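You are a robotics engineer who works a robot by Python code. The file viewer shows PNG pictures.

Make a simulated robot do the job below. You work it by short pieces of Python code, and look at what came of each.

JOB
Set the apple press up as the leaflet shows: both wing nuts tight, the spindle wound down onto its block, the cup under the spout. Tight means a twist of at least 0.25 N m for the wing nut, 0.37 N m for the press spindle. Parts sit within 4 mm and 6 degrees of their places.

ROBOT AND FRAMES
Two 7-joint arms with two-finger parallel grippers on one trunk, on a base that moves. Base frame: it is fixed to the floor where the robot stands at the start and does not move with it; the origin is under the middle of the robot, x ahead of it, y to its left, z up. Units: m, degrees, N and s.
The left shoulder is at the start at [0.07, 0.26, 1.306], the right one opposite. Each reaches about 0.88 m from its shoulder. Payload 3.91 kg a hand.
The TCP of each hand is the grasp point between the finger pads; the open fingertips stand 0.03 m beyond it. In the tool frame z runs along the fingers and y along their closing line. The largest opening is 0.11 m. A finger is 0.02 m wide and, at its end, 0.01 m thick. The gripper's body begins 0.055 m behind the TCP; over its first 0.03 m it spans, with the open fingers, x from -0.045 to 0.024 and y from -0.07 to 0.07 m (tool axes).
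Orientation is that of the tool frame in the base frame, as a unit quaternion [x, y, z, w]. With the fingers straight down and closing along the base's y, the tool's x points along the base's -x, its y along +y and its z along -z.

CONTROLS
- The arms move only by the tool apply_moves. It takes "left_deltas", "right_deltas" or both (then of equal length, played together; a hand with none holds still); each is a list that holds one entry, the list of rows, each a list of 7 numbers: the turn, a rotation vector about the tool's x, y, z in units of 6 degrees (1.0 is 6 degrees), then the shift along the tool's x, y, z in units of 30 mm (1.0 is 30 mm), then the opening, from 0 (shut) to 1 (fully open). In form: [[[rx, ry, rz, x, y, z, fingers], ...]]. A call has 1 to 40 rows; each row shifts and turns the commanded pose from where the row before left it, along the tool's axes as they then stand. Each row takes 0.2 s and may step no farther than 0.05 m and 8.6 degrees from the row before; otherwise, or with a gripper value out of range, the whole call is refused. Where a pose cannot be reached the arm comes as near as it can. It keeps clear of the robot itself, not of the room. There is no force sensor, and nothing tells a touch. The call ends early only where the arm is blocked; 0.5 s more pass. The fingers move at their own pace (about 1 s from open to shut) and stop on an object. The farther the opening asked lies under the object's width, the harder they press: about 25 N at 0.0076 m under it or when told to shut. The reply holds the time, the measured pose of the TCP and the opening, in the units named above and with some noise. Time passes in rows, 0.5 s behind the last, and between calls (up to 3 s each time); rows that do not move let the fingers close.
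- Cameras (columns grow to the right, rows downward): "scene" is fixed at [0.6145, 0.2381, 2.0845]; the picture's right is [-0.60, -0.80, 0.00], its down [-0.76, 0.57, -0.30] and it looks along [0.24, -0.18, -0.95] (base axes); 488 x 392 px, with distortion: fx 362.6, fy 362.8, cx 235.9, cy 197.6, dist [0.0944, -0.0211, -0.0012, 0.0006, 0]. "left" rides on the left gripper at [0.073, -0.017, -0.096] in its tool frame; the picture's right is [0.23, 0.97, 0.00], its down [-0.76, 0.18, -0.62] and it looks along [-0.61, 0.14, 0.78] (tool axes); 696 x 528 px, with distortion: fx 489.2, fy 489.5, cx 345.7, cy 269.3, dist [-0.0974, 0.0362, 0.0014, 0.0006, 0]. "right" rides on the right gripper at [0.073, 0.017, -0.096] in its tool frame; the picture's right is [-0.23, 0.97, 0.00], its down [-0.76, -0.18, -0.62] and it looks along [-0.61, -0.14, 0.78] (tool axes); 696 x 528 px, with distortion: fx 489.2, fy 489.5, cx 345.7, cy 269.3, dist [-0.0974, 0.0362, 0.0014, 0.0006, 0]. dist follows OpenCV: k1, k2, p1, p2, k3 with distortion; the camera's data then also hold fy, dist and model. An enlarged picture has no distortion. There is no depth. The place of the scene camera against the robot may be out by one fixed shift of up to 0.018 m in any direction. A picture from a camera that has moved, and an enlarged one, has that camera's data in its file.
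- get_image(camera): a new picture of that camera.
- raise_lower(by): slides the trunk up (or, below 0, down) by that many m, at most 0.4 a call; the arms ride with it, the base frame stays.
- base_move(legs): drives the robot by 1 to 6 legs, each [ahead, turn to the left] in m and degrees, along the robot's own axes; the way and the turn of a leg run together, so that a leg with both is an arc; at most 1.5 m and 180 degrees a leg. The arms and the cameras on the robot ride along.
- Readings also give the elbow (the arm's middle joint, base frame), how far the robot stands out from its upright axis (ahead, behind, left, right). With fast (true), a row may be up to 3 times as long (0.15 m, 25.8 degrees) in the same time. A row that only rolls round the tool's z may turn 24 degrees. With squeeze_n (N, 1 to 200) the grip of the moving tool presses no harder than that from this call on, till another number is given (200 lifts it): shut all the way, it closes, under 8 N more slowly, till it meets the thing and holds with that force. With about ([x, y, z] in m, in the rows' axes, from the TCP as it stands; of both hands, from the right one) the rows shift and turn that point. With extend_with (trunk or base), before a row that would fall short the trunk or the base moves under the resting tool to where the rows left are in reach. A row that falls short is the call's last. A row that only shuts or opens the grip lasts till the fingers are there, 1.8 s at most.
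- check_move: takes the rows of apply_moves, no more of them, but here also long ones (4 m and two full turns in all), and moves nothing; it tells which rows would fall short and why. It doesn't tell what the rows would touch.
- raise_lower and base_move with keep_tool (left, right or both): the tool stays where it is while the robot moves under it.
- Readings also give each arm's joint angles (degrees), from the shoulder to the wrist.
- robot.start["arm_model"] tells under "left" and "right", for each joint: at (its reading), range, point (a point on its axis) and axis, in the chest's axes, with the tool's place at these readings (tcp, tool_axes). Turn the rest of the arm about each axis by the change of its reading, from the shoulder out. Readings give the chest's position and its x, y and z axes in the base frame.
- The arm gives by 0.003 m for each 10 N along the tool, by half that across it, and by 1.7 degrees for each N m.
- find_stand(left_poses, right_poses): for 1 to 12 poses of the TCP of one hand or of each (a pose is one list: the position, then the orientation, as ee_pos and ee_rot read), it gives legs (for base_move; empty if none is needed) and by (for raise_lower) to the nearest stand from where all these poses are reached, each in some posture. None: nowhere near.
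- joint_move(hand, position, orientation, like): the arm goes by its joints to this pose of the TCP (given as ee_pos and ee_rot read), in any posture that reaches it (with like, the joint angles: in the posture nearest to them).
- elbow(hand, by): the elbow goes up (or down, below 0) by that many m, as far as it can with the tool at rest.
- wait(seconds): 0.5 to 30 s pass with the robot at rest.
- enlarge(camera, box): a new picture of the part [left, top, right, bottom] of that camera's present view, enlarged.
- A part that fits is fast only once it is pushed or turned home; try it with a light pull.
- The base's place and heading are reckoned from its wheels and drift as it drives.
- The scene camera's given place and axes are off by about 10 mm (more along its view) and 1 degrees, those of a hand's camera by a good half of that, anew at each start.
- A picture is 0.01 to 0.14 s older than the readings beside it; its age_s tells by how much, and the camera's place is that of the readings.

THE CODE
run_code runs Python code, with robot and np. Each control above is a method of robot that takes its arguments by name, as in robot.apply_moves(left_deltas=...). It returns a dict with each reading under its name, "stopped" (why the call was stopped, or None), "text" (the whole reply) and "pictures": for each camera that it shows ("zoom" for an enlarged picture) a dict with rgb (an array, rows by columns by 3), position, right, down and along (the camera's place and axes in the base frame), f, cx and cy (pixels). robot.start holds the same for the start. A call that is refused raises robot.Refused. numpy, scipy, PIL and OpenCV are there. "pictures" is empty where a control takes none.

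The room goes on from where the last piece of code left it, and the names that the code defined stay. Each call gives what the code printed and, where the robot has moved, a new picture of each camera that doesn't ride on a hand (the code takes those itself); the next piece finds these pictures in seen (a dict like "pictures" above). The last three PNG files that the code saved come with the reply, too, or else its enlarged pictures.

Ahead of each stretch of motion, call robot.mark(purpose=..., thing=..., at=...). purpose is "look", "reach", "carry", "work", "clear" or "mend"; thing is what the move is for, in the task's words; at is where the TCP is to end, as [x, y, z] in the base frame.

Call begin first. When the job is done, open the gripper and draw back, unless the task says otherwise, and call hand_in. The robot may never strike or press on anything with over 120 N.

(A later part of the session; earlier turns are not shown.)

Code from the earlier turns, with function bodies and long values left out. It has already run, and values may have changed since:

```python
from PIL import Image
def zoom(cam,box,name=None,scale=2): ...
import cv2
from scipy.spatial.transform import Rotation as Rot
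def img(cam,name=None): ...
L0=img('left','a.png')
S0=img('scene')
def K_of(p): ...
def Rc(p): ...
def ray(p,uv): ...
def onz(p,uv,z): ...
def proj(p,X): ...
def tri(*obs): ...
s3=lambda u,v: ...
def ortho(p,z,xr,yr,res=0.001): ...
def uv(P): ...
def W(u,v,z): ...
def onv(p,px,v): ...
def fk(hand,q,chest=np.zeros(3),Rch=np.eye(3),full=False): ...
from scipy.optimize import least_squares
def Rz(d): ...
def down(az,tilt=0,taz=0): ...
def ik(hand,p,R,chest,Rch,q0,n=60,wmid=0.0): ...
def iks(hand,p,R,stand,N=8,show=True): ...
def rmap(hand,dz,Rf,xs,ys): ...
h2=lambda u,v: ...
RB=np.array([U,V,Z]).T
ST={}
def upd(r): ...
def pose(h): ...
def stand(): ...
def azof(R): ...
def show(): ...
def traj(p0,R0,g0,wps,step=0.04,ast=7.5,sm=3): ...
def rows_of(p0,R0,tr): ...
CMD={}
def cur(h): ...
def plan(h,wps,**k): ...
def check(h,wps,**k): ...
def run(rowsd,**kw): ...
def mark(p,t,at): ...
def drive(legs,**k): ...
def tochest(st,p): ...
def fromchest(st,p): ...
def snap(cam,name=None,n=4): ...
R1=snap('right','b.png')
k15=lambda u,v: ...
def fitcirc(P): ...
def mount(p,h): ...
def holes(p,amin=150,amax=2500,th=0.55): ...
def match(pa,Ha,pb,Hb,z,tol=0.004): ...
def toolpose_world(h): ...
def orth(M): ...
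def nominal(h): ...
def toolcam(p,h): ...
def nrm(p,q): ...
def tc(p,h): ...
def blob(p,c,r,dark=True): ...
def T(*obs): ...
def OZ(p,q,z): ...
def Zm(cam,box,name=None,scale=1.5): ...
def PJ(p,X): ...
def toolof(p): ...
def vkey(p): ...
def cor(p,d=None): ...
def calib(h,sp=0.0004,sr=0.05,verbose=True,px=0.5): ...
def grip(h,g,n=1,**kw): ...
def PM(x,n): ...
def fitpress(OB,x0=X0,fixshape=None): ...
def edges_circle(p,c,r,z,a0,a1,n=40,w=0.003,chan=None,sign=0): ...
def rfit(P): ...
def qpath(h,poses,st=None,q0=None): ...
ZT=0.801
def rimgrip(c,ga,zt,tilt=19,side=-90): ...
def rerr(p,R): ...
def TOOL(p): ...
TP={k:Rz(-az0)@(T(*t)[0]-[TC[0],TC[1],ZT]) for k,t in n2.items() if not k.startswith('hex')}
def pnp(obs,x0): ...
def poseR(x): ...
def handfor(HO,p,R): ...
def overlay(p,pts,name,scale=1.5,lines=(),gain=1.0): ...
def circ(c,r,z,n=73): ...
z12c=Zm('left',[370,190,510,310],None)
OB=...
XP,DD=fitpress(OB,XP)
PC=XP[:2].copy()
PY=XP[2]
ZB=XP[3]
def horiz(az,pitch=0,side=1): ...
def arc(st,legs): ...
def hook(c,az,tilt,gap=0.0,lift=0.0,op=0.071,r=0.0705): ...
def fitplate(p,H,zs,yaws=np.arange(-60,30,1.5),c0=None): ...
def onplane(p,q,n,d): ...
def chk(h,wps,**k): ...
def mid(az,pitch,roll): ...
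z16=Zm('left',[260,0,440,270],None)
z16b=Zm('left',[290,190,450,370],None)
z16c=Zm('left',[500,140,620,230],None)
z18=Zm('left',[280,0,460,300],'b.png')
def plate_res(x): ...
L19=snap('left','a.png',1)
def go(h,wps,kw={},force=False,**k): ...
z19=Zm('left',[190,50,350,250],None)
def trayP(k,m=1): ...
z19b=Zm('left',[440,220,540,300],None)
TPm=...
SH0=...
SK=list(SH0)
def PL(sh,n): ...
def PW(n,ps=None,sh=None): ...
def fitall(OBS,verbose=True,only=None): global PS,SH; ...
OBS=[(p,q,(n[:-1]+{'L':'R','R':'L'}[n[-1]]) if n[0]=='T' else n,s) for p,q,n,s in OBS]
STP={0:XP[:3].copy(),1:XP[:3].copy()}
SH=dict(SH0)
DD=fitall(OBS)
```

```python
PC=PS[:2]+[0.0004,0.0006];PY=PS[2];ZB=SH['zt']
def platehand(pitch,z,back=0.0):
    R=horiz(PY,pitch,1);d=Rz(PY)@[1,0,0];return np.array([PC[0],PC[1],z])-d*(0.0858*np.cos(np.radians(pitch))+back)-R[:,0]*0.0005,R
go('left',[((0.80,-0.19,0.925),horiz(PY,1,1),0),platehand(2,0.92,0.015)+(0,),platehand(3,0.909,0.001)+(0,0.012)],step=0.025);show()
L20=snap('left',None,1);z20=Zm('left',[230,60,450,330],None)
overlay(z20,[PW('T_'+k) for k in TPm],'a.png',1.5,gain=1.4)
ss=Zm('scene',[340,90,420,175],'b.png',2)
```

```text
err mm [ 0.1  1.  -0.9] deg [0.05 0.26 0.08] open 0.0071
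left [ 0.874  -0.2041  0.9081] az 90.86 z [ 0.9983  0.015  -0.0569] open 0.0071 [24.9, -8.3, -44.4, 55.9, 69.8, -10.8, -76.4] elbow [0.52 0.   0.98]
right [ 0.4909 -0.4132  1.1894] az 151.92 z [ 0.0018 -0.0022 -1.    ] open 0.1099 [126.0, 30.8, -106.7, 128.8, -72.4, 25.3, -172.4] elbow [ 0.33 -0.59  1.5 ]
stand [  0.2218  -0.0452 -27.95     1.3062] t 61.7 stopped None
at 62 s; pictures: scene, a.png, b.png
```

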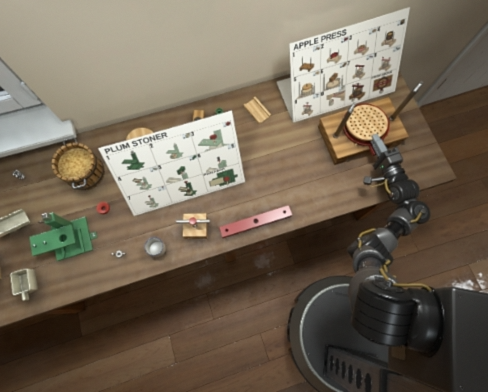

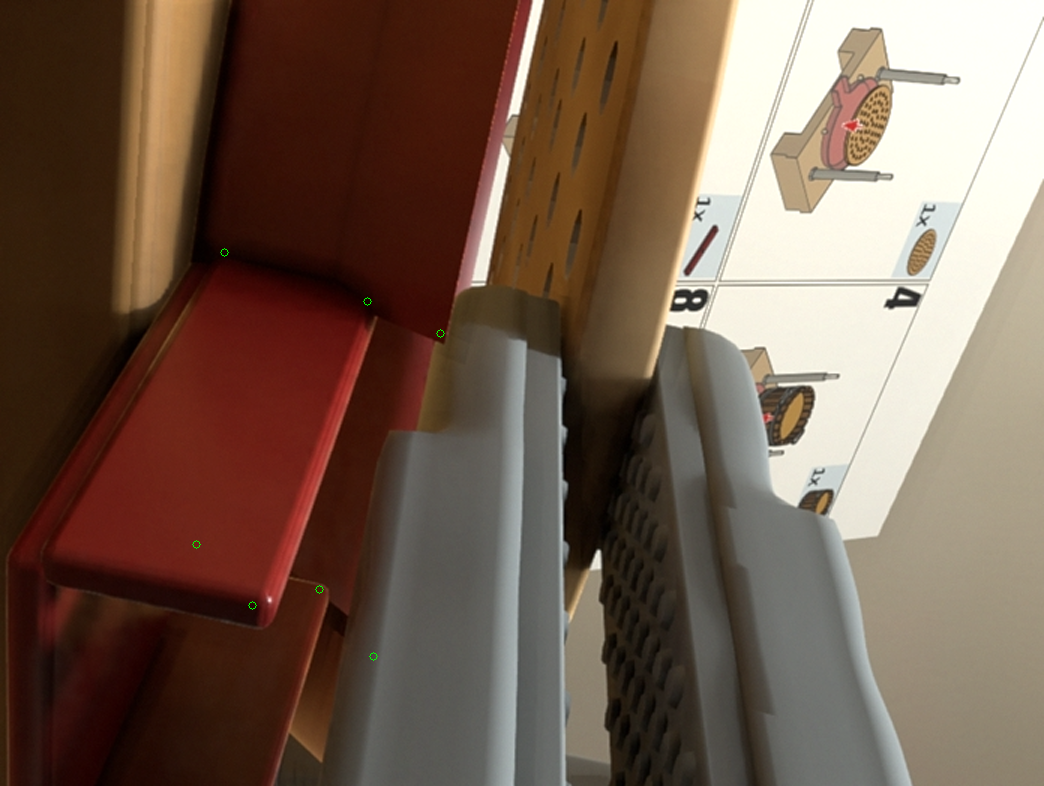

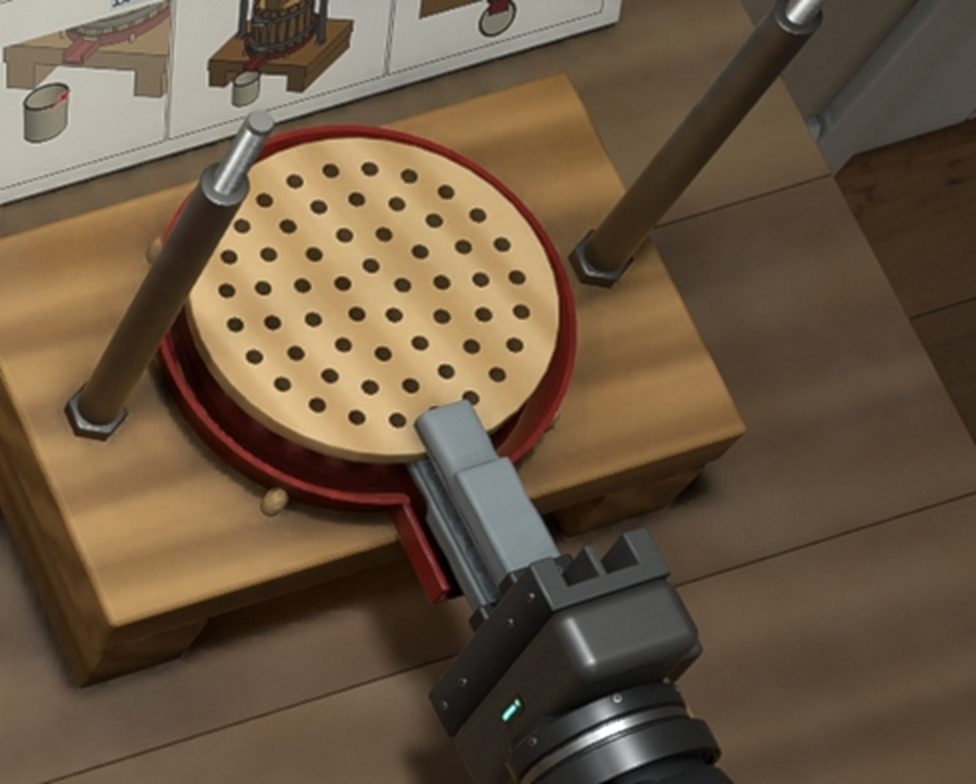

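```python
go('left',[platehand(5,0.8935,0.0005)+(0,0.006)])
z21=Zm('left',[230,60,450,330],'a.png');print(toolof(z21)[0])
ss=Zm('scene',[340,90,420,175],'b.png',2)
```

```text
err mm [-1.6  0.7 11.7] deg [-0.53 -1.21  0.16] open 0.0071
[ 0.8747 -0.2038  0.9051]
at 63 s; pictures: scene, a.png, b.png
```

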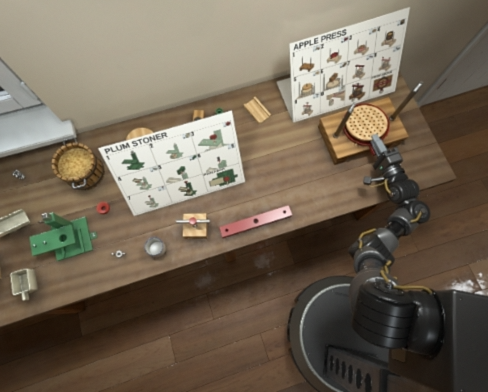

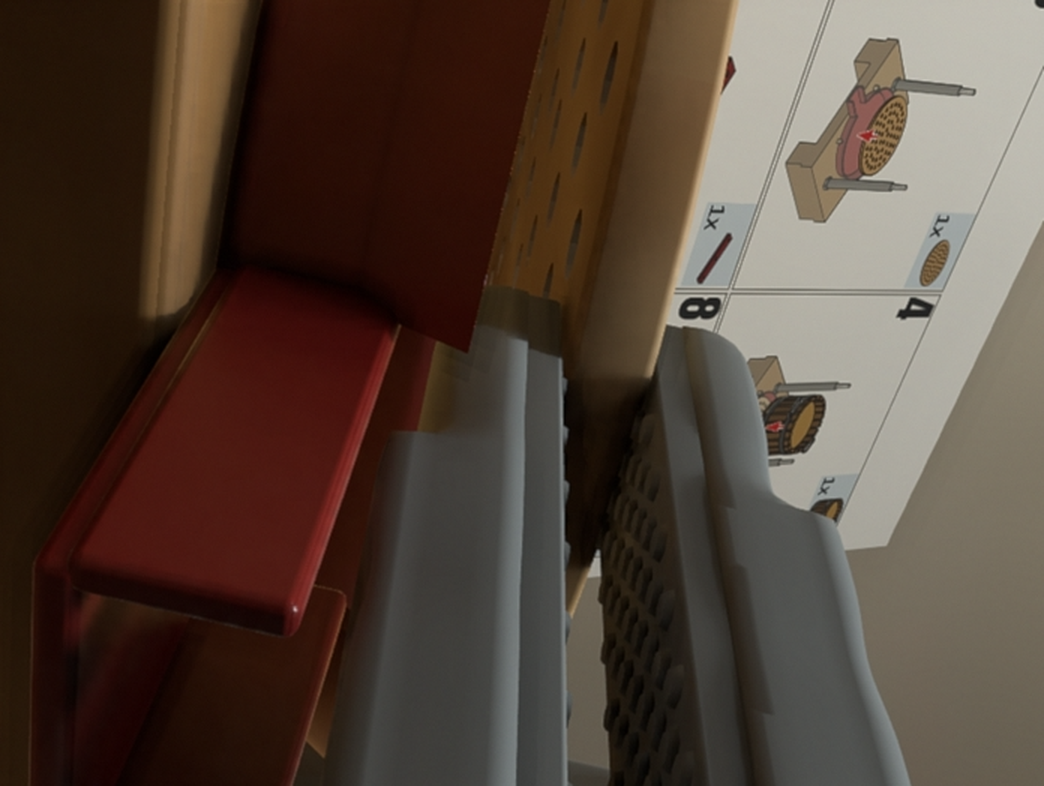

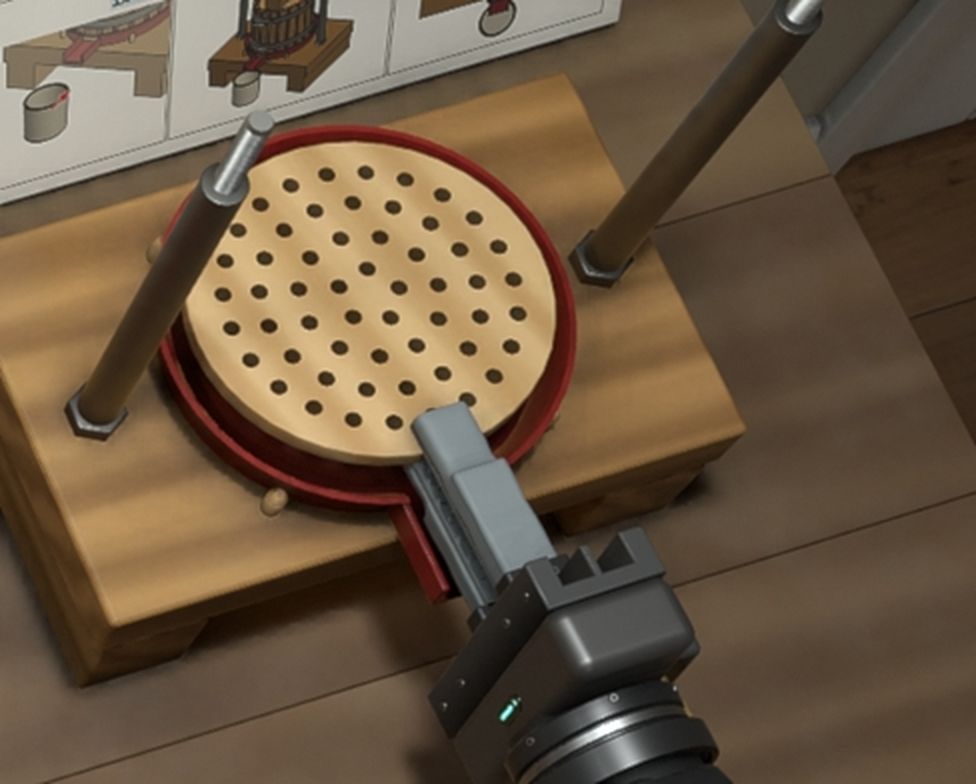

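```python
dd=Rz(PY)@np.array([1.,0,0])
def byE(r,z,pitch,op):
    R=horiz(PY,pitch,1);E=np.array([PC[0],PC[1],z])-dd*r
    return E-R@np.array([0.0005,-op/2,0.0153]),R
mark('mend','drain plate',byE(0.068,0.9045,12,0.007)[0])
w1=[byE(0.0695,0.905,5,0.007)+(0,0.008),byE(0.068,0.9045,12,0.007)+(0,0.008)]
w2=[byE(0.068,0.9045,13,0.024)+(0.21,0.005),byE(0.068,0.904,27,0.024)+(0.21,),byE(0.068,0.902,42,0.024)+(0.21,)]
p,R=w2[-1][:2];w3=[(p-R[:,2]*0.035,R,0.21,0.008),(p-R[:,2]*0.08+[0,0,0.02],R,0.3)]
print(chk('left',w1+w2+w3,ast=5))
go('left',w1,ast=4,sm=2);show()
z22=Zm('left',[230,60,450,330],'a.png');print(toolof(z22)[0],CMD.get('left'))
ss=Zm('scene',[340,90,420,175],'b.png',2)
```

```text
(19, "left hand would fall short: row 17, 18, 19 (row 17: the arm would meet the robot's body; short by 0.024 m and 0.0 degrees; another posture of the arm reaches the last pose; with extend_with the robot looks for a place from which the rows are in reach)")
err mm [-0.5  1.8 -1.2] deg [ 0.02 -0.02 -0.24] open 0.0074
left [ 0.8778 -0.2033  0.9099] az 90.54 z [ 0.9782  0.0093 -0.2076] open 0.0074 [24.6, -7.2, -42.2, 64.5, 67.9, -21.7, -83.5] elbow [0.53 0.01 0.97]
right [ 0.4917 -0.4125  1.1895] az 151.92 z [ 0.002  -0.0002 -1.    ] open 0.1099 [126.1, 30.9, -106.7, 128.8, -72.4, 25.4, -172.4] elbow [ 0.33 -0.59  1.5 ]
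stand [  0.2218  -0.0452 -27.95     1.3058] t 64.3 stopped None
[ 0.8789 -0.2042  0.9108] (array([ 0.8783, -0.2051,  0.9111]), array([[-0.0136,  0.2079,  0.9781],
       [ 0.9999,  0.0028,  0.0133],
       [ 0.    ,  0.9781, -0.2079]]))
at 64 s; pictures: scene, a.png, b.png
```

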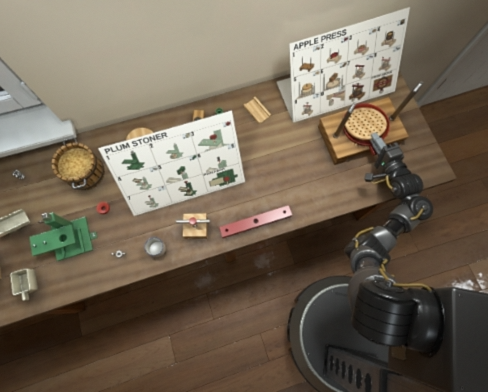

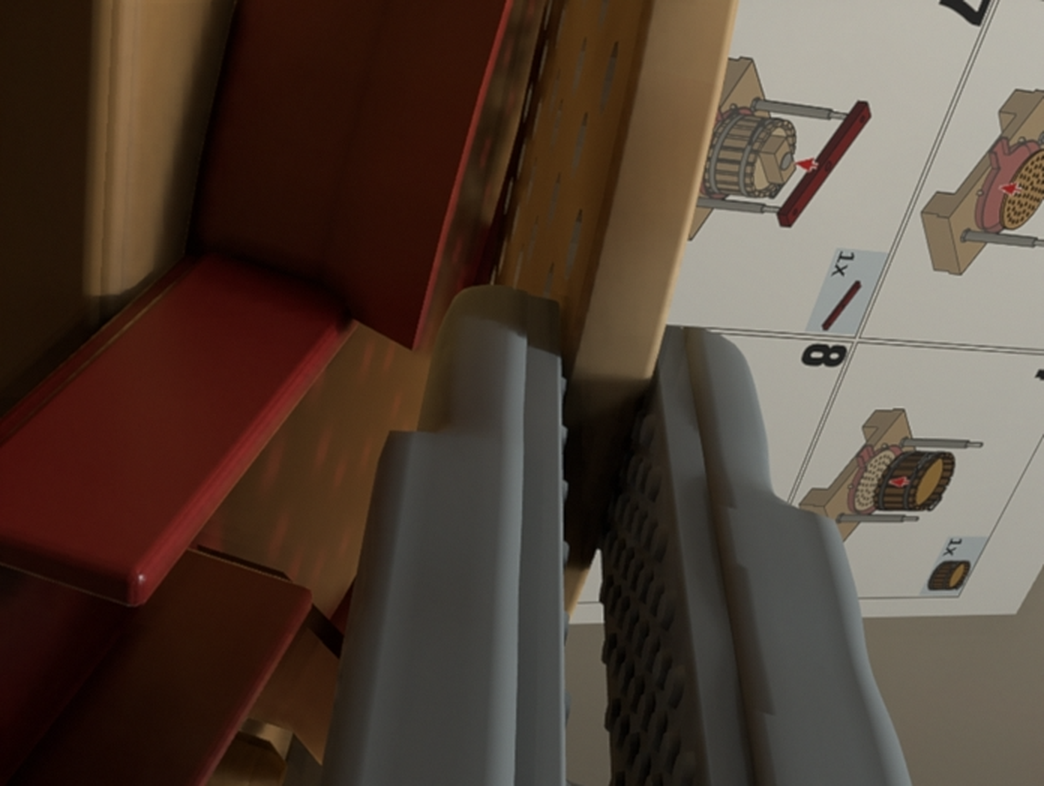

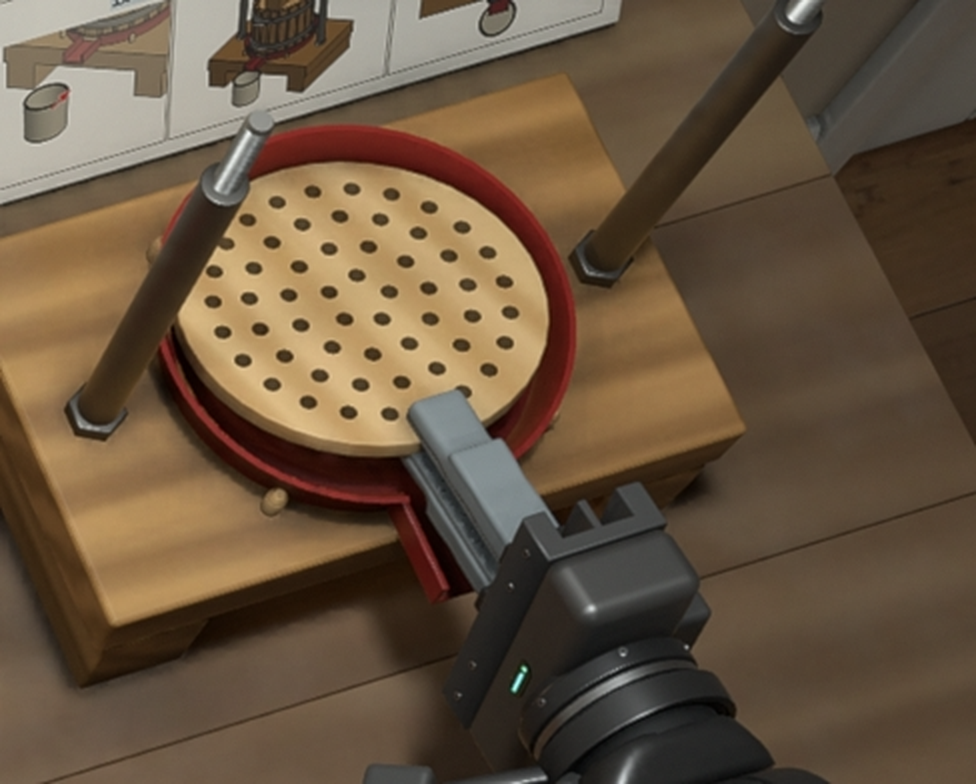

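```python
p,R=w2[-1][:2];w3=[(p-R[:,2]*0.025,R,0.21,0.007),(p-R[:,2]*0.035+[0,0.01,0.03],R,0.3,0.02)]
print(chk('left',w2+w3,ast=5))
mark('clear','drain plate',w3[-1][0])
go('left',[byE(0.068,0.9045,12.5,0.024)+(0.21,0.003)]+w2[1:],ast=5)
z23=Zm('left',[200,30,500,380],'a.png')
ss=Zm('scene',[340,90,420,175],'b.png',2)
```

```text
(16, "left hand would fall short: row 14, 15, 16 (row 14: the arm would meet the robot's body; short by 0.006 m and 0.0 degrees; another posture of the arm reaches the last pose; with extend_with the robot looks for a place from which the rows are in reach)")
err mm [ 0.3  0.  -0.7] deg [ 0.08  0.25 -0.21] open 0.024
at 67 s; pictures: scene, a.png, b.png
```

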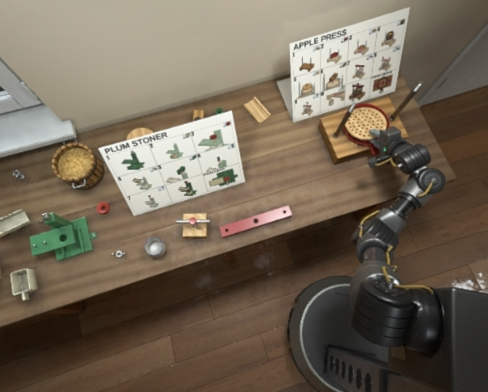

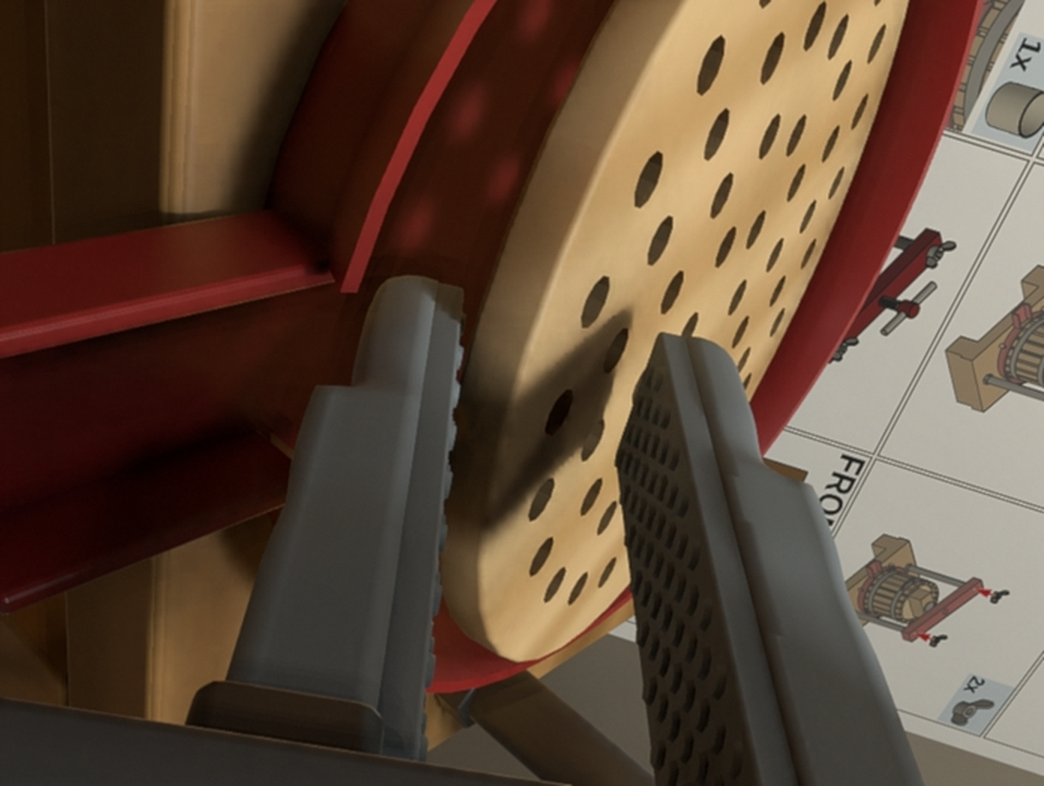

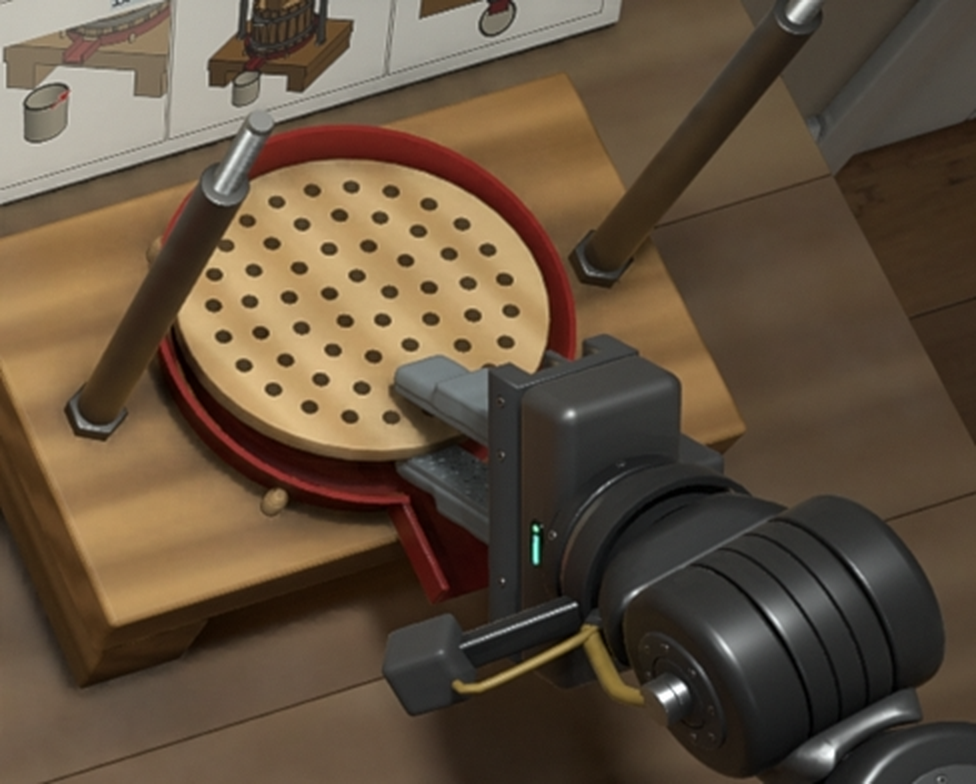

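```python
w3=[(p-R[:,2]*0.023,R,0.21,0.007),(p-R[:,2]*0.03+[0,0.03,0.04],horiz(-5,45,1),0.5,0.025)]
print(chk('left',w3))
go('left',w3)
L24=snap('left','a.png',1)
ss=Zm('scene',[340,90,420,175],'b.png',2)
```

```text
(8, "left hand would fall short: row 6, 7, 8 (row 6: the arm would meet the robot's body; short by 0.007 m and 1.0 degrees; another posture of the arm reaches the last pose; with extend_with the robot looks for a place from which the rows are in reach)")
Traceback (most recent call last):
  File "code68", line 4, in <module>
    go('left',w3)
    ~~^^^^^^^^^^^
  File "code61", line 7, in go
    if 'every row is in reach' not in t: raise RuntimeError('not moved: '+t)
                                         ^^^^^^^^^^^^^^^^^^^^^^^^^^^^^^^^^^^
RuntimeError: not moved: left hand would fall short: row 6, 7, 8 (row 6: the arm would meet the robot's body; short by 0.007 m and 1.0 degrees; another posture of the arm reaches the last pose; with extend_with the robot looks for a place from which the rows are in reach)
at 67 s; pictures: scene
```

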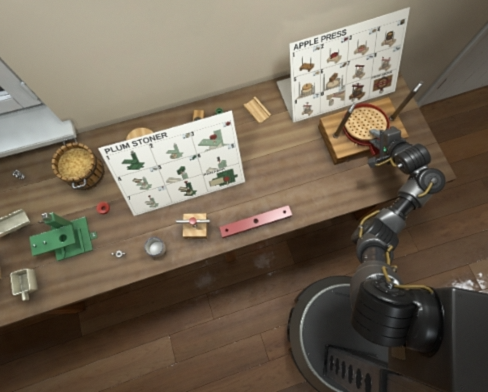

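```python
for alt in [[(p-R[:,2]*0.021,R,0.21,0.007),(p-R[:,2]*0.021+[0,0.05,0.02],horiz(-12,42,1),0.5,0.025)],
            [(p-R[:,2]*0.021,R,0.21,0.007),(p-R[:,2]*0.021+[0,0.02,0.02],horiz(-12,40,1),0.5,0.025),((0.84,-0.05,1.0),horiz(-30,45,1),0.8)]]:
    print(chk('left',alt))
def bortho(p,z,ur,vr,res):
    us=np.arange(ur[1],ur[0],-res);vs=np.arange(vr[1],vr[0],-res);Vv,Uu=np.meshgrid(vs,us);c=cor(p)
    P=np.stack([Uu,Vv,np.full_like(Uu,z)],-1).reshape(-1,3);cc=(P-c['position'])@Rc(c);K,d=K_of(p)
    x=cc[:,0]/cc[:,2];y=cc[:,1]/cc[:,2];r2=x*x+y*y;k=1+d[0]*r2+d[1]*r2*r2
    u=K[0,0]*(x*k+2*d[2]*x*y+d[3]*(r2+2*x*x))+K[0,2];v=K[1,1]*(y*k+d[2]*(r2+2*y*y)+2*d[3]*x*y)+K[1,2];u[(cc[:,2]<=0)|(r2>1.2)]=-9
    return cv2.remap(p['rgb'],u.reshape(Uu.shape).astype('f4'),v.reshape(Uu.shape).astype('f4'),cv2.INTER_CUBIC)
def grid(o,ur,vr,res,st=0.2):
    for x in np.arange(np.ceil(ur[0]/st)*st,ur[1],st): r_=int((ur[1]-x)/res);cv2.line(o,(0,r_),(o.shape[1],r_),(0,255,255),1);cv2.putText(o,'%.2f'%x,(2,r_-2),0,0.45,(255,255,0))
    for y in np.arange(np.ceil(vr[0]/st)*st,vr[1],st): c_=int((vr[1]-y)/res);cv2.line(o,(c_,0),(c_,o.shape[0]),(0,255,255),1);cv2.putText(o,'%.2f'%y,(c_+2,12),0,0.45,(255,255,0))
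    return o
Sn=snap('scene',None,1)
a=bortho(Sn,0,(-0.2,1.2),(-0.6,2.0),0.003);b=bortho(L0,0,(-0.2,1.2),(-0.6,2.0),0.003)
Image.fromarray(np.vstack([grid(a,(-0.2,1.2),(-0.6,2.0),0.003),grid(b,(-0.2,1.2),(-0.6,2.0),0.003)])).save('a.png')
sb=Zm('scene',[38,128,120,196],None)
for z in(0.89,0.90,0.91):
    print(z,'rim out',fitcirc([OZ(sb,h2(*q),z) for q in[(180,415),(205,310),(300,220),(440,175),(555,210),(630,285),(645,390),(600,505),(500,575),(380,600),(250,560)]]),'pulp',fitcirc([OZ(sb,h2(*q),z-0.025) for q in[(250,430),(275,335),(350,268),(450,237),(540,252),(265,515)]]))
print('foot',fitcirc([OZ(sb,h2(*q),ZT) for q in[(480,712),(550,719),(630,697),(700,650),(750,580),(771,500)]]))
```

```text
(8, 'every row is in reach')
(11, 'every row is in reach')
0.89 rim out (array([1.1268, 0.8312]), np.float64(0.07087849891806766), np.float64(0.001116642347597853)) pulp (array([1.1296, 0.8339]), np.float64(0.059687972623915134), np.float64(0.0006774486391087055))
0.9 rim out (array([1.1214, 0.8278]), np.float64(0.07028666267953464), np.float64(0.0011073183718239353)) pulp (array([1.1243, 0.8305]), np.float64(0.05919976867269803), np.float64(0.0006719076048295574))
0.91 rim out (array([1.116 , 0.8244]), np.float64(0.06969482644098873), np.float64(0.0010979943960500729)) pulp (array([1.119 , 0.8272]), np.float64(0.05871156472147424), np.float64(0.0006663665705504083))
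foot (array([1.1156, 0.8247]), np.float64(0.06937032889523657), np.float64(0.00022260002934218647))
at 67 s; pictures: scene, a.png
```

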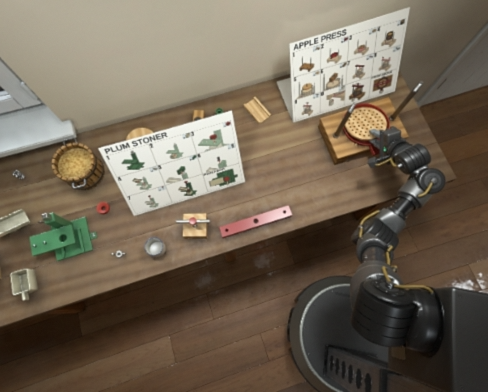

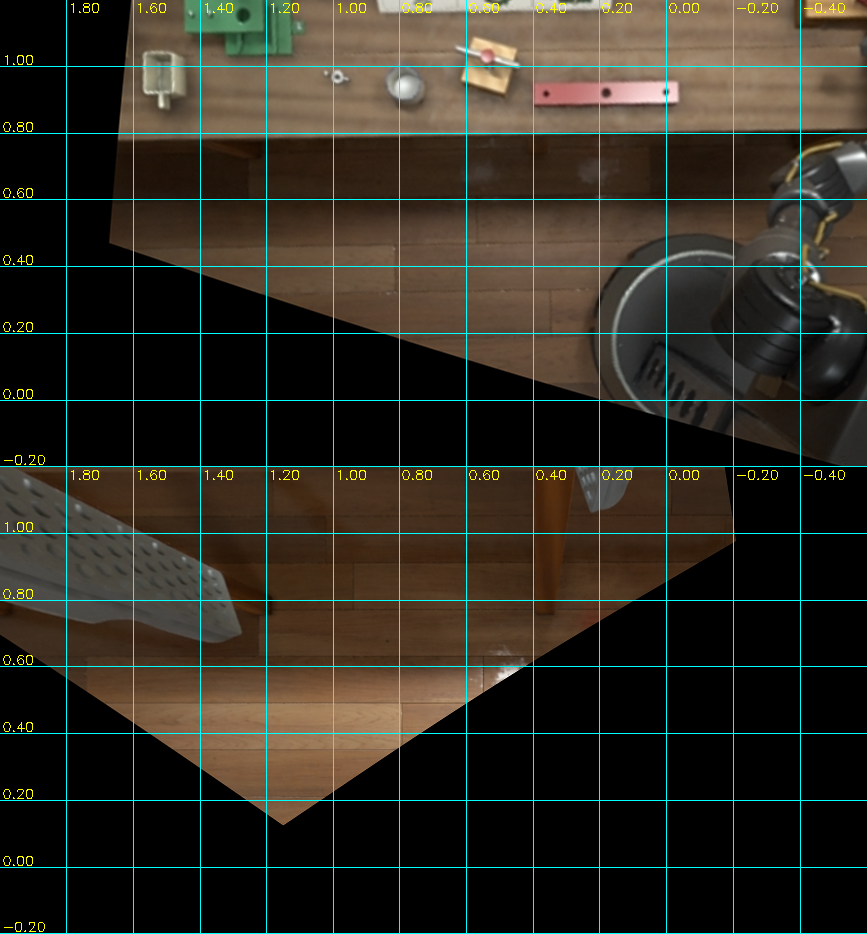

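```python
go('left',[(p-R[:,2]*0.021,R,0.21,0.007),(p-R[:,2]*0.021+[0,0.02,0.02],horiz(-12,40,1),0.5,0.025),((0.84,-0.08,0.99),horiz(-28,45,1),0.8)]);show()
L24=snap('left','a.png',1)
ss=Zm('scene',[340,90,420,175],'b.png',2)
for st in[(0.40,1.10,-90,1.306),(0.40,1.0,-75,1.306),(0.40,0.9,-60,1.306)]:
    print(st)
    for az in(90,-90):
        iks('left',(1.04,0.824,0.92),down(az),st);iks('left',(1.04,0.83,1.13),down(az),st)
```

```text
err mm [-0.1  0.8 -1.1] deg [-0.04 -0.01 -0.33] open 0.0885
left [ 0.8399 -0.0792  0.9889] az 61.67 z [ 0.6226 -0.336  -0.7067] open 0.0885 [18.2, 10.9, -24.5, 118.0, 64.0, -88.1, -127.6] elbow [0.56 0.14 0.96]
right [ 0.4919 -0.4125  1.1891] az 151.92 z [ 0.  0. -1.] open 0.1099 [126.0, 30.8, -106.7, 128.8, -72.4, 25.3, -172.4] elbow [ 0.33 -0.59  1.5 ]
stand [  0.2218  -0.0452 -27.95     1.3073] t 69.4 stopped None
(0.4, 1.1, -90, 1.306)
left (1.04, 0.824, 0.92) margin 27 [ 32.  95. -65. 101. -57.  -2.  97.] elbow [1.04 1.02 1.31] j5 [1.04 0.82 1.19] 6
left (1.04, 0.83, 1.13) margin 25 [ 13. 122. -36. 112. -59.  21. 104.] elbow [0.99 1.05 1.49] j5 [1.01 0.84 1.39] 2
left (1.04, 0.824, 0.92) margin 24 [ 57.  94. -87. 101. -60.  -3. -84.] elbow [1.04 1.03 1.31] j5 [1.04 0.82 1.19] 5
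left (1.04, 0.83, 1.13) none
(0.4, 1.0, -75, 1.306)
left (1.04, 0.824, 0.92) margin 17 [ 69.  85. -94. 105. -67.  -8.  94.] elbow [1.05 1.04 1.28] j5 [1.05 0.82 1.19] 5
left (1.04, 0.83, 1.13) margin 25 [ -3. 122. -16. 117. -58.  20. 104.] elbow [0.99 1.04 1.5 ] j5 [1.01 0.84 1.39] 1
left (1.04, 0.824, 0.92) margin 19 [  80.   84. -106.  105.  -65.   -7.  -86.] elbow [1.05 1.04 1.29] j5 [1.05 0.82 1.19] 6
left (1.04, 0.83, 1.13) none
(0.4, 0.9, -60, 1.306)
left (1.04, 0.824, 0.92) margin 15 [  77.   75. -100.  105.  -69.   -9.   89.] elbow [1.03 1.04 1.27] j5 [1.05 0.82 1.19] 5
left (1.04, 0.83, 1.13) margin 0 [ 149.   71. -147.  116.  -84.   15.   97.] elbow [1.01 1.07 1.41] j5 [1.02 0.83 1.39] 1
left (1.04, 0.824, 0.92) margin 15 [  79.   75. -103.  106.  -69.   -9.  -91.] elbow [1.03 1.04 1.28] j5 [1.05 0.82 1.19] 5
left (1.04, 0.83, 1.13) margin 0 [ 149.   71. -147.  116.  -84.   15.  -83.] elbow [1.01 1.07 1.41] j5 [1.02 0.83 1.39] 1
at 69 s; pictures: scene, a.png, b.png
```

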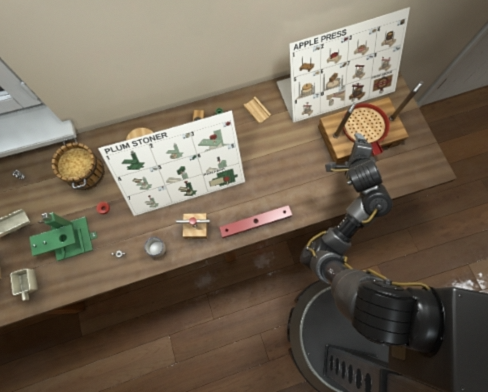

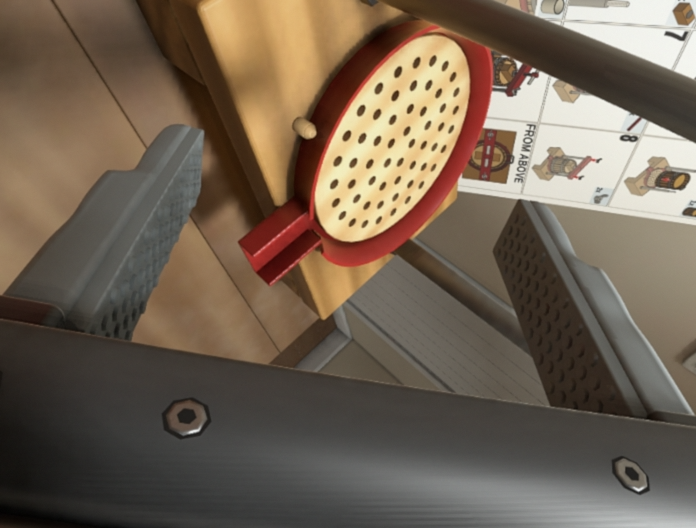

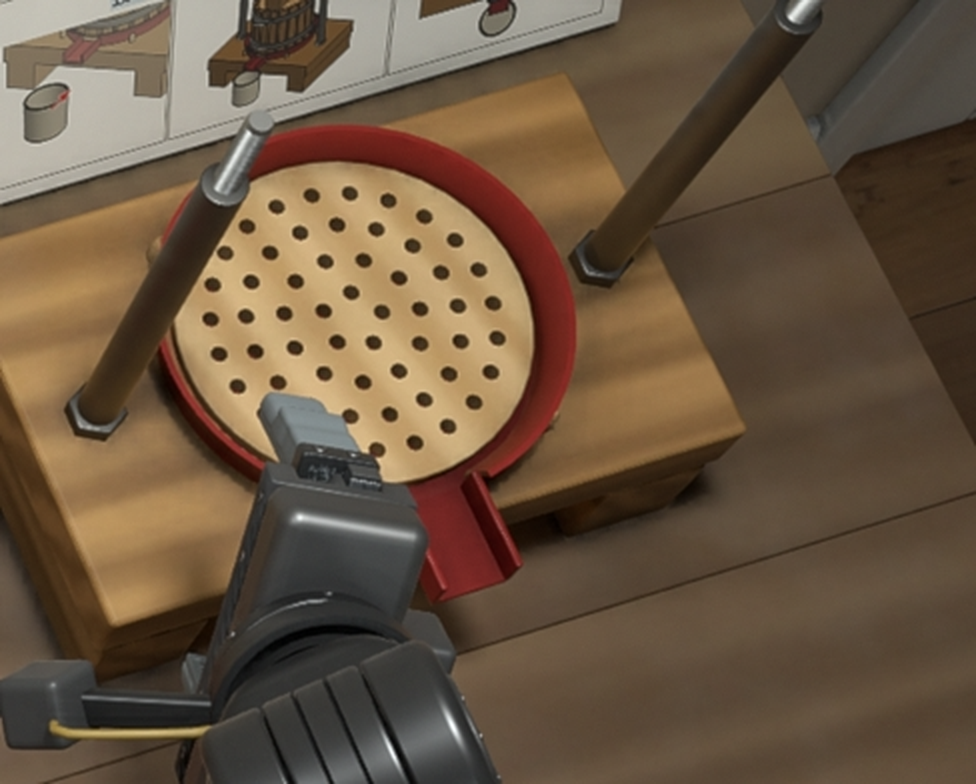

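```python
z24=Zm('left',[300,20,500,260],None);H24=holes(z24,40,1500,0.62);print(len(H24))
x24=fitplate(z24,H24,[0.879,0.881],yaws=np.arange(-30,15,1.0),c0=PC);print('tray centre',PC)
s=stand();SB=(0.40,1.08,-90,1.306)
def rel(P,R,St): return fromchest(s,tochest(St,P)),Rz(s[2]-St[2])@R
tg=rel((0.98,0.83,1.12),down(90),SB);gr=rel((1.04,0.824,0.92),down(90),SB);print(tg[0],azof(tg[1]))
p0,R0_=cur('left')
for m1,m2 in [(((0.75,0.15,1.02),down(80,25,-20)),((0.65,0.28,1.08),down(120,10,0))),(((0.78,0.1,1.05),down(62,15,-20)),((0.70,0.25,1.12),down(100))),(((0.70,0.15,0.97),down(62,0,0)),((0.66,0.3,1.0),down(110))),(((0.80,0.15,1.05),horiz(-10,30,1)),((0.75,0.35,1.15),down(120,40,30)))]:
    print(chk('left',[m1+(None,),m2+(None,),tg+(None,),gr+(None,)],sm=1))
```

```text
56
[array([ 0.0005,  0.881 , -4.    ]), array([ 0.0005,  0.879 , -4.    ]), array([ 0.0006,  0.881 , -3.    ]), array([ 0.0006,  0.879 , -3.    ])]
[ 0.9623 -0.2064  0.8807  0.2685  0.164  -3.543 ] rms px 0.08
tray centre [ 0.9605 -0.2035]
[0.7145 0.35   1.12  ] 152.05
(22, 'left hand would fall short: row 6, 7, 8, 9, 10, 11, 12, 13, 14, 15, 16, 17 (row 6: joint 4, 5, 6 at its end (1 is at the shoulder); short by 0.02 m and 2.0 degrees; another posture of the arm reaches the last pose; with extend_with the robot looks for a place from which the rows are in reach)')
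(23, 'left hand would fall short: row 3, 4, 5, 6, 7, 8, 9, 10, 11, 15 (row 3: joint 6 at its end (1 is at the shoulder); short by 0.02 m and 3.0 degrees; another posture of the arm reaches the last pose; with extend_with the robot looks for a place from which the rows are in reach)')
(24, 'left hand would fall short: row 4, 5, 6, 7, 9, 13, 14, 15, 16, 17, 18, 19 (row 4: joint 6 at its end (1 is at the shoulder); short by 0.038 m and 6.0 degrees; another posture of the arm reaches the last pose; with extend_with the robot looks for a place from which the rows are in reach)')
(24, "left hand would fall short: row 7, 8, 9, 10, 11, 16, 18, 19 (row 7: the arm would meet the robot's body; short by 0.034 m and 6.0 degrees; another posture of the arm reaches the last pose; with extend_with the robot looks for a place from which the rows are in reach)")
at 69 s; pictures: scene, 213_zoom.png
```

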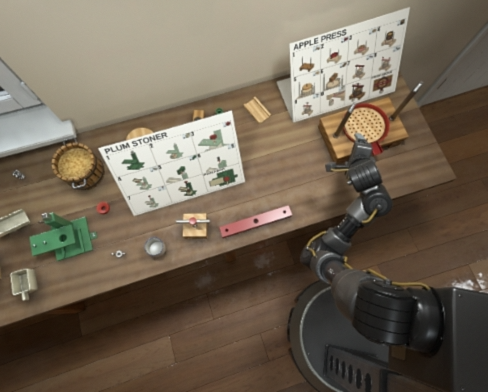

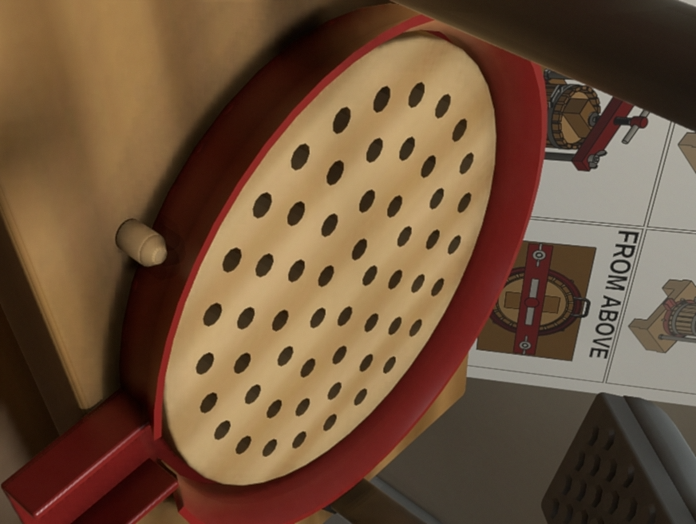

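```python
print('side wall?',OZ(R1,(5,350),0),OZ(R1,(170,275),0))
q0=np.array(ST['left_joint angles']);ch=np.array([s[0],s[1],s[3]])
for P in[(0.98,0.83,1.10)]:
    tg=rel(P,down(90),SB)
    for qs in([60,90,-85,105,-65,5,95],[13,122,-36,112,-59,21,104]):
        q1,e_,_=ik('left',tg[0],tg[1],ch,Rz(s[2]),qs);print(q1.round(0),e_)
        for f in np.linspace(0,1,9):
            t,Rt,Pj,A=fk('left',q0+(q1-q0)*f,ch,Rz(s[2]),True);print(t.round(2),'chest',tochest(s,t).round(2),'z',Rt[:,2].round(1),'elb',Pj[3].round(2))
```

```text
side wall? [ 1.261  -2.3203  0.    ] [ 1.3236 -1.4597  0.    ]
[ 42. 109. -45. 126. -81.  10. 114.] 9.96093946803174e-06
[ 0.84 -0.08  0.99] chest [0.56 0.26 0.99] z [ 0.6 -0.3 -0.7] elb [0.56 0.14 0.96]
[ 0.91 -0.04  1.06] chest [0.6  0.32 1.06] z [ 0.8 -0.2 -0.5] elb [0.6  0.2  0.99]
[ 0.93 -0.04  1.13] chest [0.63 0.34 1.13] z [ 0.9 -0.3 -0.2] elb [0.64 0.26 1.03]
[ 0.93 -0.04  1.16] chest [0.63 0.34 1.16] z [ 0.9 -0.5 -0.1] elb [0.66 0.32 1.08]
[ 0.92 -0.04  1.16] chest [0.61 0.33 1.16] z [ 0.7 -0.6 -0.2] elb [0.66 0.37 1.14]
[0.89 0.01 1.12] chest [0.56 0.36 1.12] z [ 0.6 -0.7 -0.4] elb [0.65 0.42 1.21]
[0.86 0.1  1.08] chest [0.49 0.43 1.08] z [ 0.4 -0.6 -0.7] elb [0.63 0.46 1.27]
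[0.8  0.23 1.07] chest [0.38 0.51 1.07] z [ 0.3 -0.3 -0.9] elb [0.59 0.48 1.34]
[0.71 0.35 1.1 ] chest [0.25 0.58 1.1 ] z [ 0. -0. -1.] elb [0.53 0.5  1.4 ]
[ 18. 120. -39. 126. -58.  12. 115.] 0.00014910604862041496
[ 0.84 -0.08  0.99] chest [0.56 0.26 0.99] z [ 0.6 -0.3 -0.7] elb [0.56 0.14 0.96]
[ 0.9  -0.02  1.04] chest [0.59 0.34 1.04] z [ 0.8 -0.2 -0.5] elb [0.59 0.22 0.98]
[0.93 0.01 1.09] chest [0.6  0.38 1.09] z [ 0.9 -0.2 -0.3] elb [0.62 0.29 1.02]
[0.94 0.02 1.12] chest [0.6  0.39 1.12] z [ 0.9 -0.4 -0.1] elb [0.63 0.36 1.08]
[0.92 0.03 1.12] chest [0.58 0.39 1.12] z [ 0.8 -0.6 -0.2] elb [0.63 0.41 1.15]
[0.89 0.06 1.09] chest [0.54 0.41 1.09] z [ 0.7 -0.6 -0.4] elb [0.62 0.45 1.23]
[0.84 0.14 1.06] chest [0.46 0.45 1.06] z [ 0.5 -0.5 -0.7] elb [0.6  0.48 1.32]
[0.79 0.24 1.06] chest [0.36 0.52 1.06] z [ 0.2 -0.3 -0.9] elb [0.57 0.48 1.4 ]
[0.71 0.35 1.1 ] chest [0.25 0.58 1.1 ] z [ 0. -0. -1.] elb [0.54 0.46 1.48]
at 69 s; pictures: none, as the robot has not moved
```

```python
def wq(P,R): return [float(x) for x in RB@np.array(P)],[float(x) for x in Rot.from_matrix(RB@R).as_quat()]
def jm(h,P,R,like):
    p,q=wq(P,R);r=upd(robot.joint_move(hand=h,position=p,orientation=q,like=[float(x) for x in like]));CMD.pop(h,None);show();return r
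print(arc(s,[(0,-80),(-1.14,18)]))
mark('reach','basket',(1.04,0.824,0.92))
drive([[0,-80]])
s=stand();tg=rel((0.98,0.83,1.10),down(90),SB)
jm('left',tg[0],tg[1],[30,112,-42,126,-68,11,114])
```

```text
(np.float64(0.39841846762188926), np.float64(1.076314058388878), np.float64(-89.94999999999905), 1.3073)
left [ 0.2896 -0.6623  0.9896] az -18.67 z [-0.2284 -0.6699 -0.7065] open 0.0885 [18.2, 10.6, -24.2, 117.8, 63.8, -87.9, -127.8] elbow [ 0.45 -0.35  0.96]
right [-0.097  -0.3744  1.1899] az 71.36 z [ 0.     -0.0028 -1.    ] open 0.1099 [125.9, 30.9, -106.6, 129.0, -72.4, 25.2, -172.3] elbow [-0.3  -0.24  1.5 ]
stand [   0.2173   -0.0461 -108.65      1.3073] t 73.4 stopped None
left [ 0.6882 -0.4678  1.1001] az 71.41 z [ 0.0043 -0.0014 -1.    ] open 0.0885 [24.7, 114.8, -38.0, 126.5, -67.9, 11.6, 115.4] elbow [ 0.79 -0.27  1.44]
right [-0.0969 -0.3745  1.1898] az 71.36 z [ 0.0014 -0.0014 -1.    ] open 0.1099 [125.9, 30.9, -106.6, 128.9, -72.4, 25.2, -172.3] elbow [-0.3  -0.24  1.5 ]
stand [   0.2173   -0.0461 -108.55      1.3072] t 78.4 stopped None
at 78 s; pictures: scene
```

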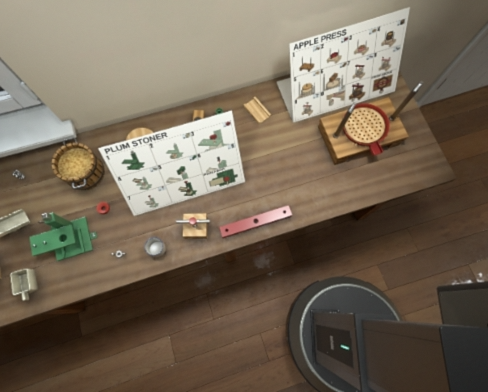

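```python
def OV(p,q,v):
    o,d=ray(cor(p),q);return o+d*(v-o[1])/d[1]
for top,bot in[((296,444),(403,646)),((694,332),(735,546))]:
    b=OZ(S0,s3(*bot),ZT);print(b,OV(S0,s3(*top),b[1]))
s=stand();hc=tochest(s,pose('left')[0])
for f in(0.3,0.6,0.8,0.9,1): print(np.round(arc(s,[(-1.14*f,18.5*f)]),3),fromchest(arc(s,[(-1.14*f,18.5*f)]),hc))
```

```text
[0.9033 0.6897 0.801 ] [1.0528 0.6897 1.0687]
[0.9072 0.2662 0.801 ] [1.0659 0.2662 1.0542]
[   0.31     0.283 -103.       1.307] [ 0.8197 -0.0913  1.1001]
[  0.371   0.619 -97.45    1.307] [0.9142 0.2962 1.1001]
[  0.393   0.846 -93.75    1.307] [0.9562 0.5588 1.1001]
[  0.399   0.96  -91.9     1.307] [0.9708 0.6909 1.1001]
[  0.401   1.074 -90.05    1.307] [0.9811 0.8235 1.1001]
at 78 s; pictures: none, as the robot has not moved
```

```python
drive([[-1.14,18.5]])
L25=snap('left','a.png',1);R4=snap('right','b.png',1)
```

```text
left [0.9776 0.8076 1.0989] az 90.09 z [ 0.0012  0.0016 -1.    ] open 0.0885 [24.6, 114.7, -37.9, 126.4, -67.9, 11.5, 115.3] elbow [1.01 1.03 1.44]
right [0.2055 0.6452 1.189 ] az 90.09 z [-0.0007 -0.0044 -1.    ] open 0.1099 [125.9, 30.9, -106.6, 129.0, -72.4, 25.2, -172.3] elbow [-0.03  0.7   1.5 ]
stand [  0.4021   1.0574 -89.55     1.307 ] t 84.1 stopped None
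at 84 s; pictures: scene, a.png, b.png
```

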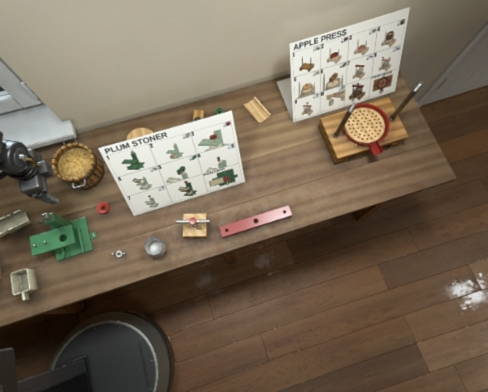

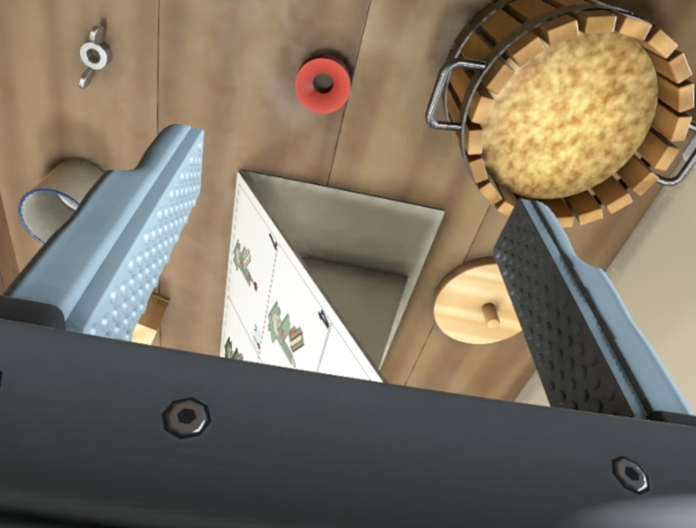

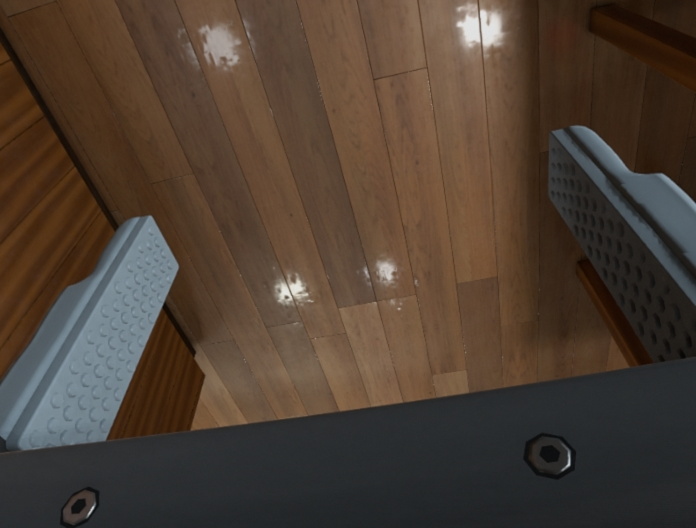

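```python
print('cupboard',OZ(R4,(5,28),0),OZ(R4,(195,355),0),'legs',OZ(R4,(592,20),0),OZ(R4,(578,264),0))
z25=Zm('left',[410,0,696,240],'a.png');z25b=Zm('left',[370,240,560,410],'b.png');z25c=Zm('left',[40,5,150,100],'c.png')
print('leaf corner',OZ(L25,(238,171),ZT),OZ(L25,(445,211),ZT),'ring',OZ(L25,(324,82),ZT),OZ(S0,s3(309,623),ZT+0.01),'nut',OZ(L25,(95,55),ZT+0.01),OZ(S0,s3(356,762),ZT+0.01))
```

```text
cupboard [-0.6654  0.6707  0.    ] [-0.6812 -0.5552  0.    ] legs [0.7538 0.352  0.    ] [ 0.7579 -0.4241  0.    ]
leaf corner [0.9089 0.6596 0.801 ] [1.102 0.663 0.801] ring [0.9674 0.7538 0.801 ] [0.9612 0.7885 0.811 ] nut [0.7914 0.7399 0.811 ] [0.7798 0.7685 0.811 ]
at 84 s; pictures: a.png, b.png, c.png
```

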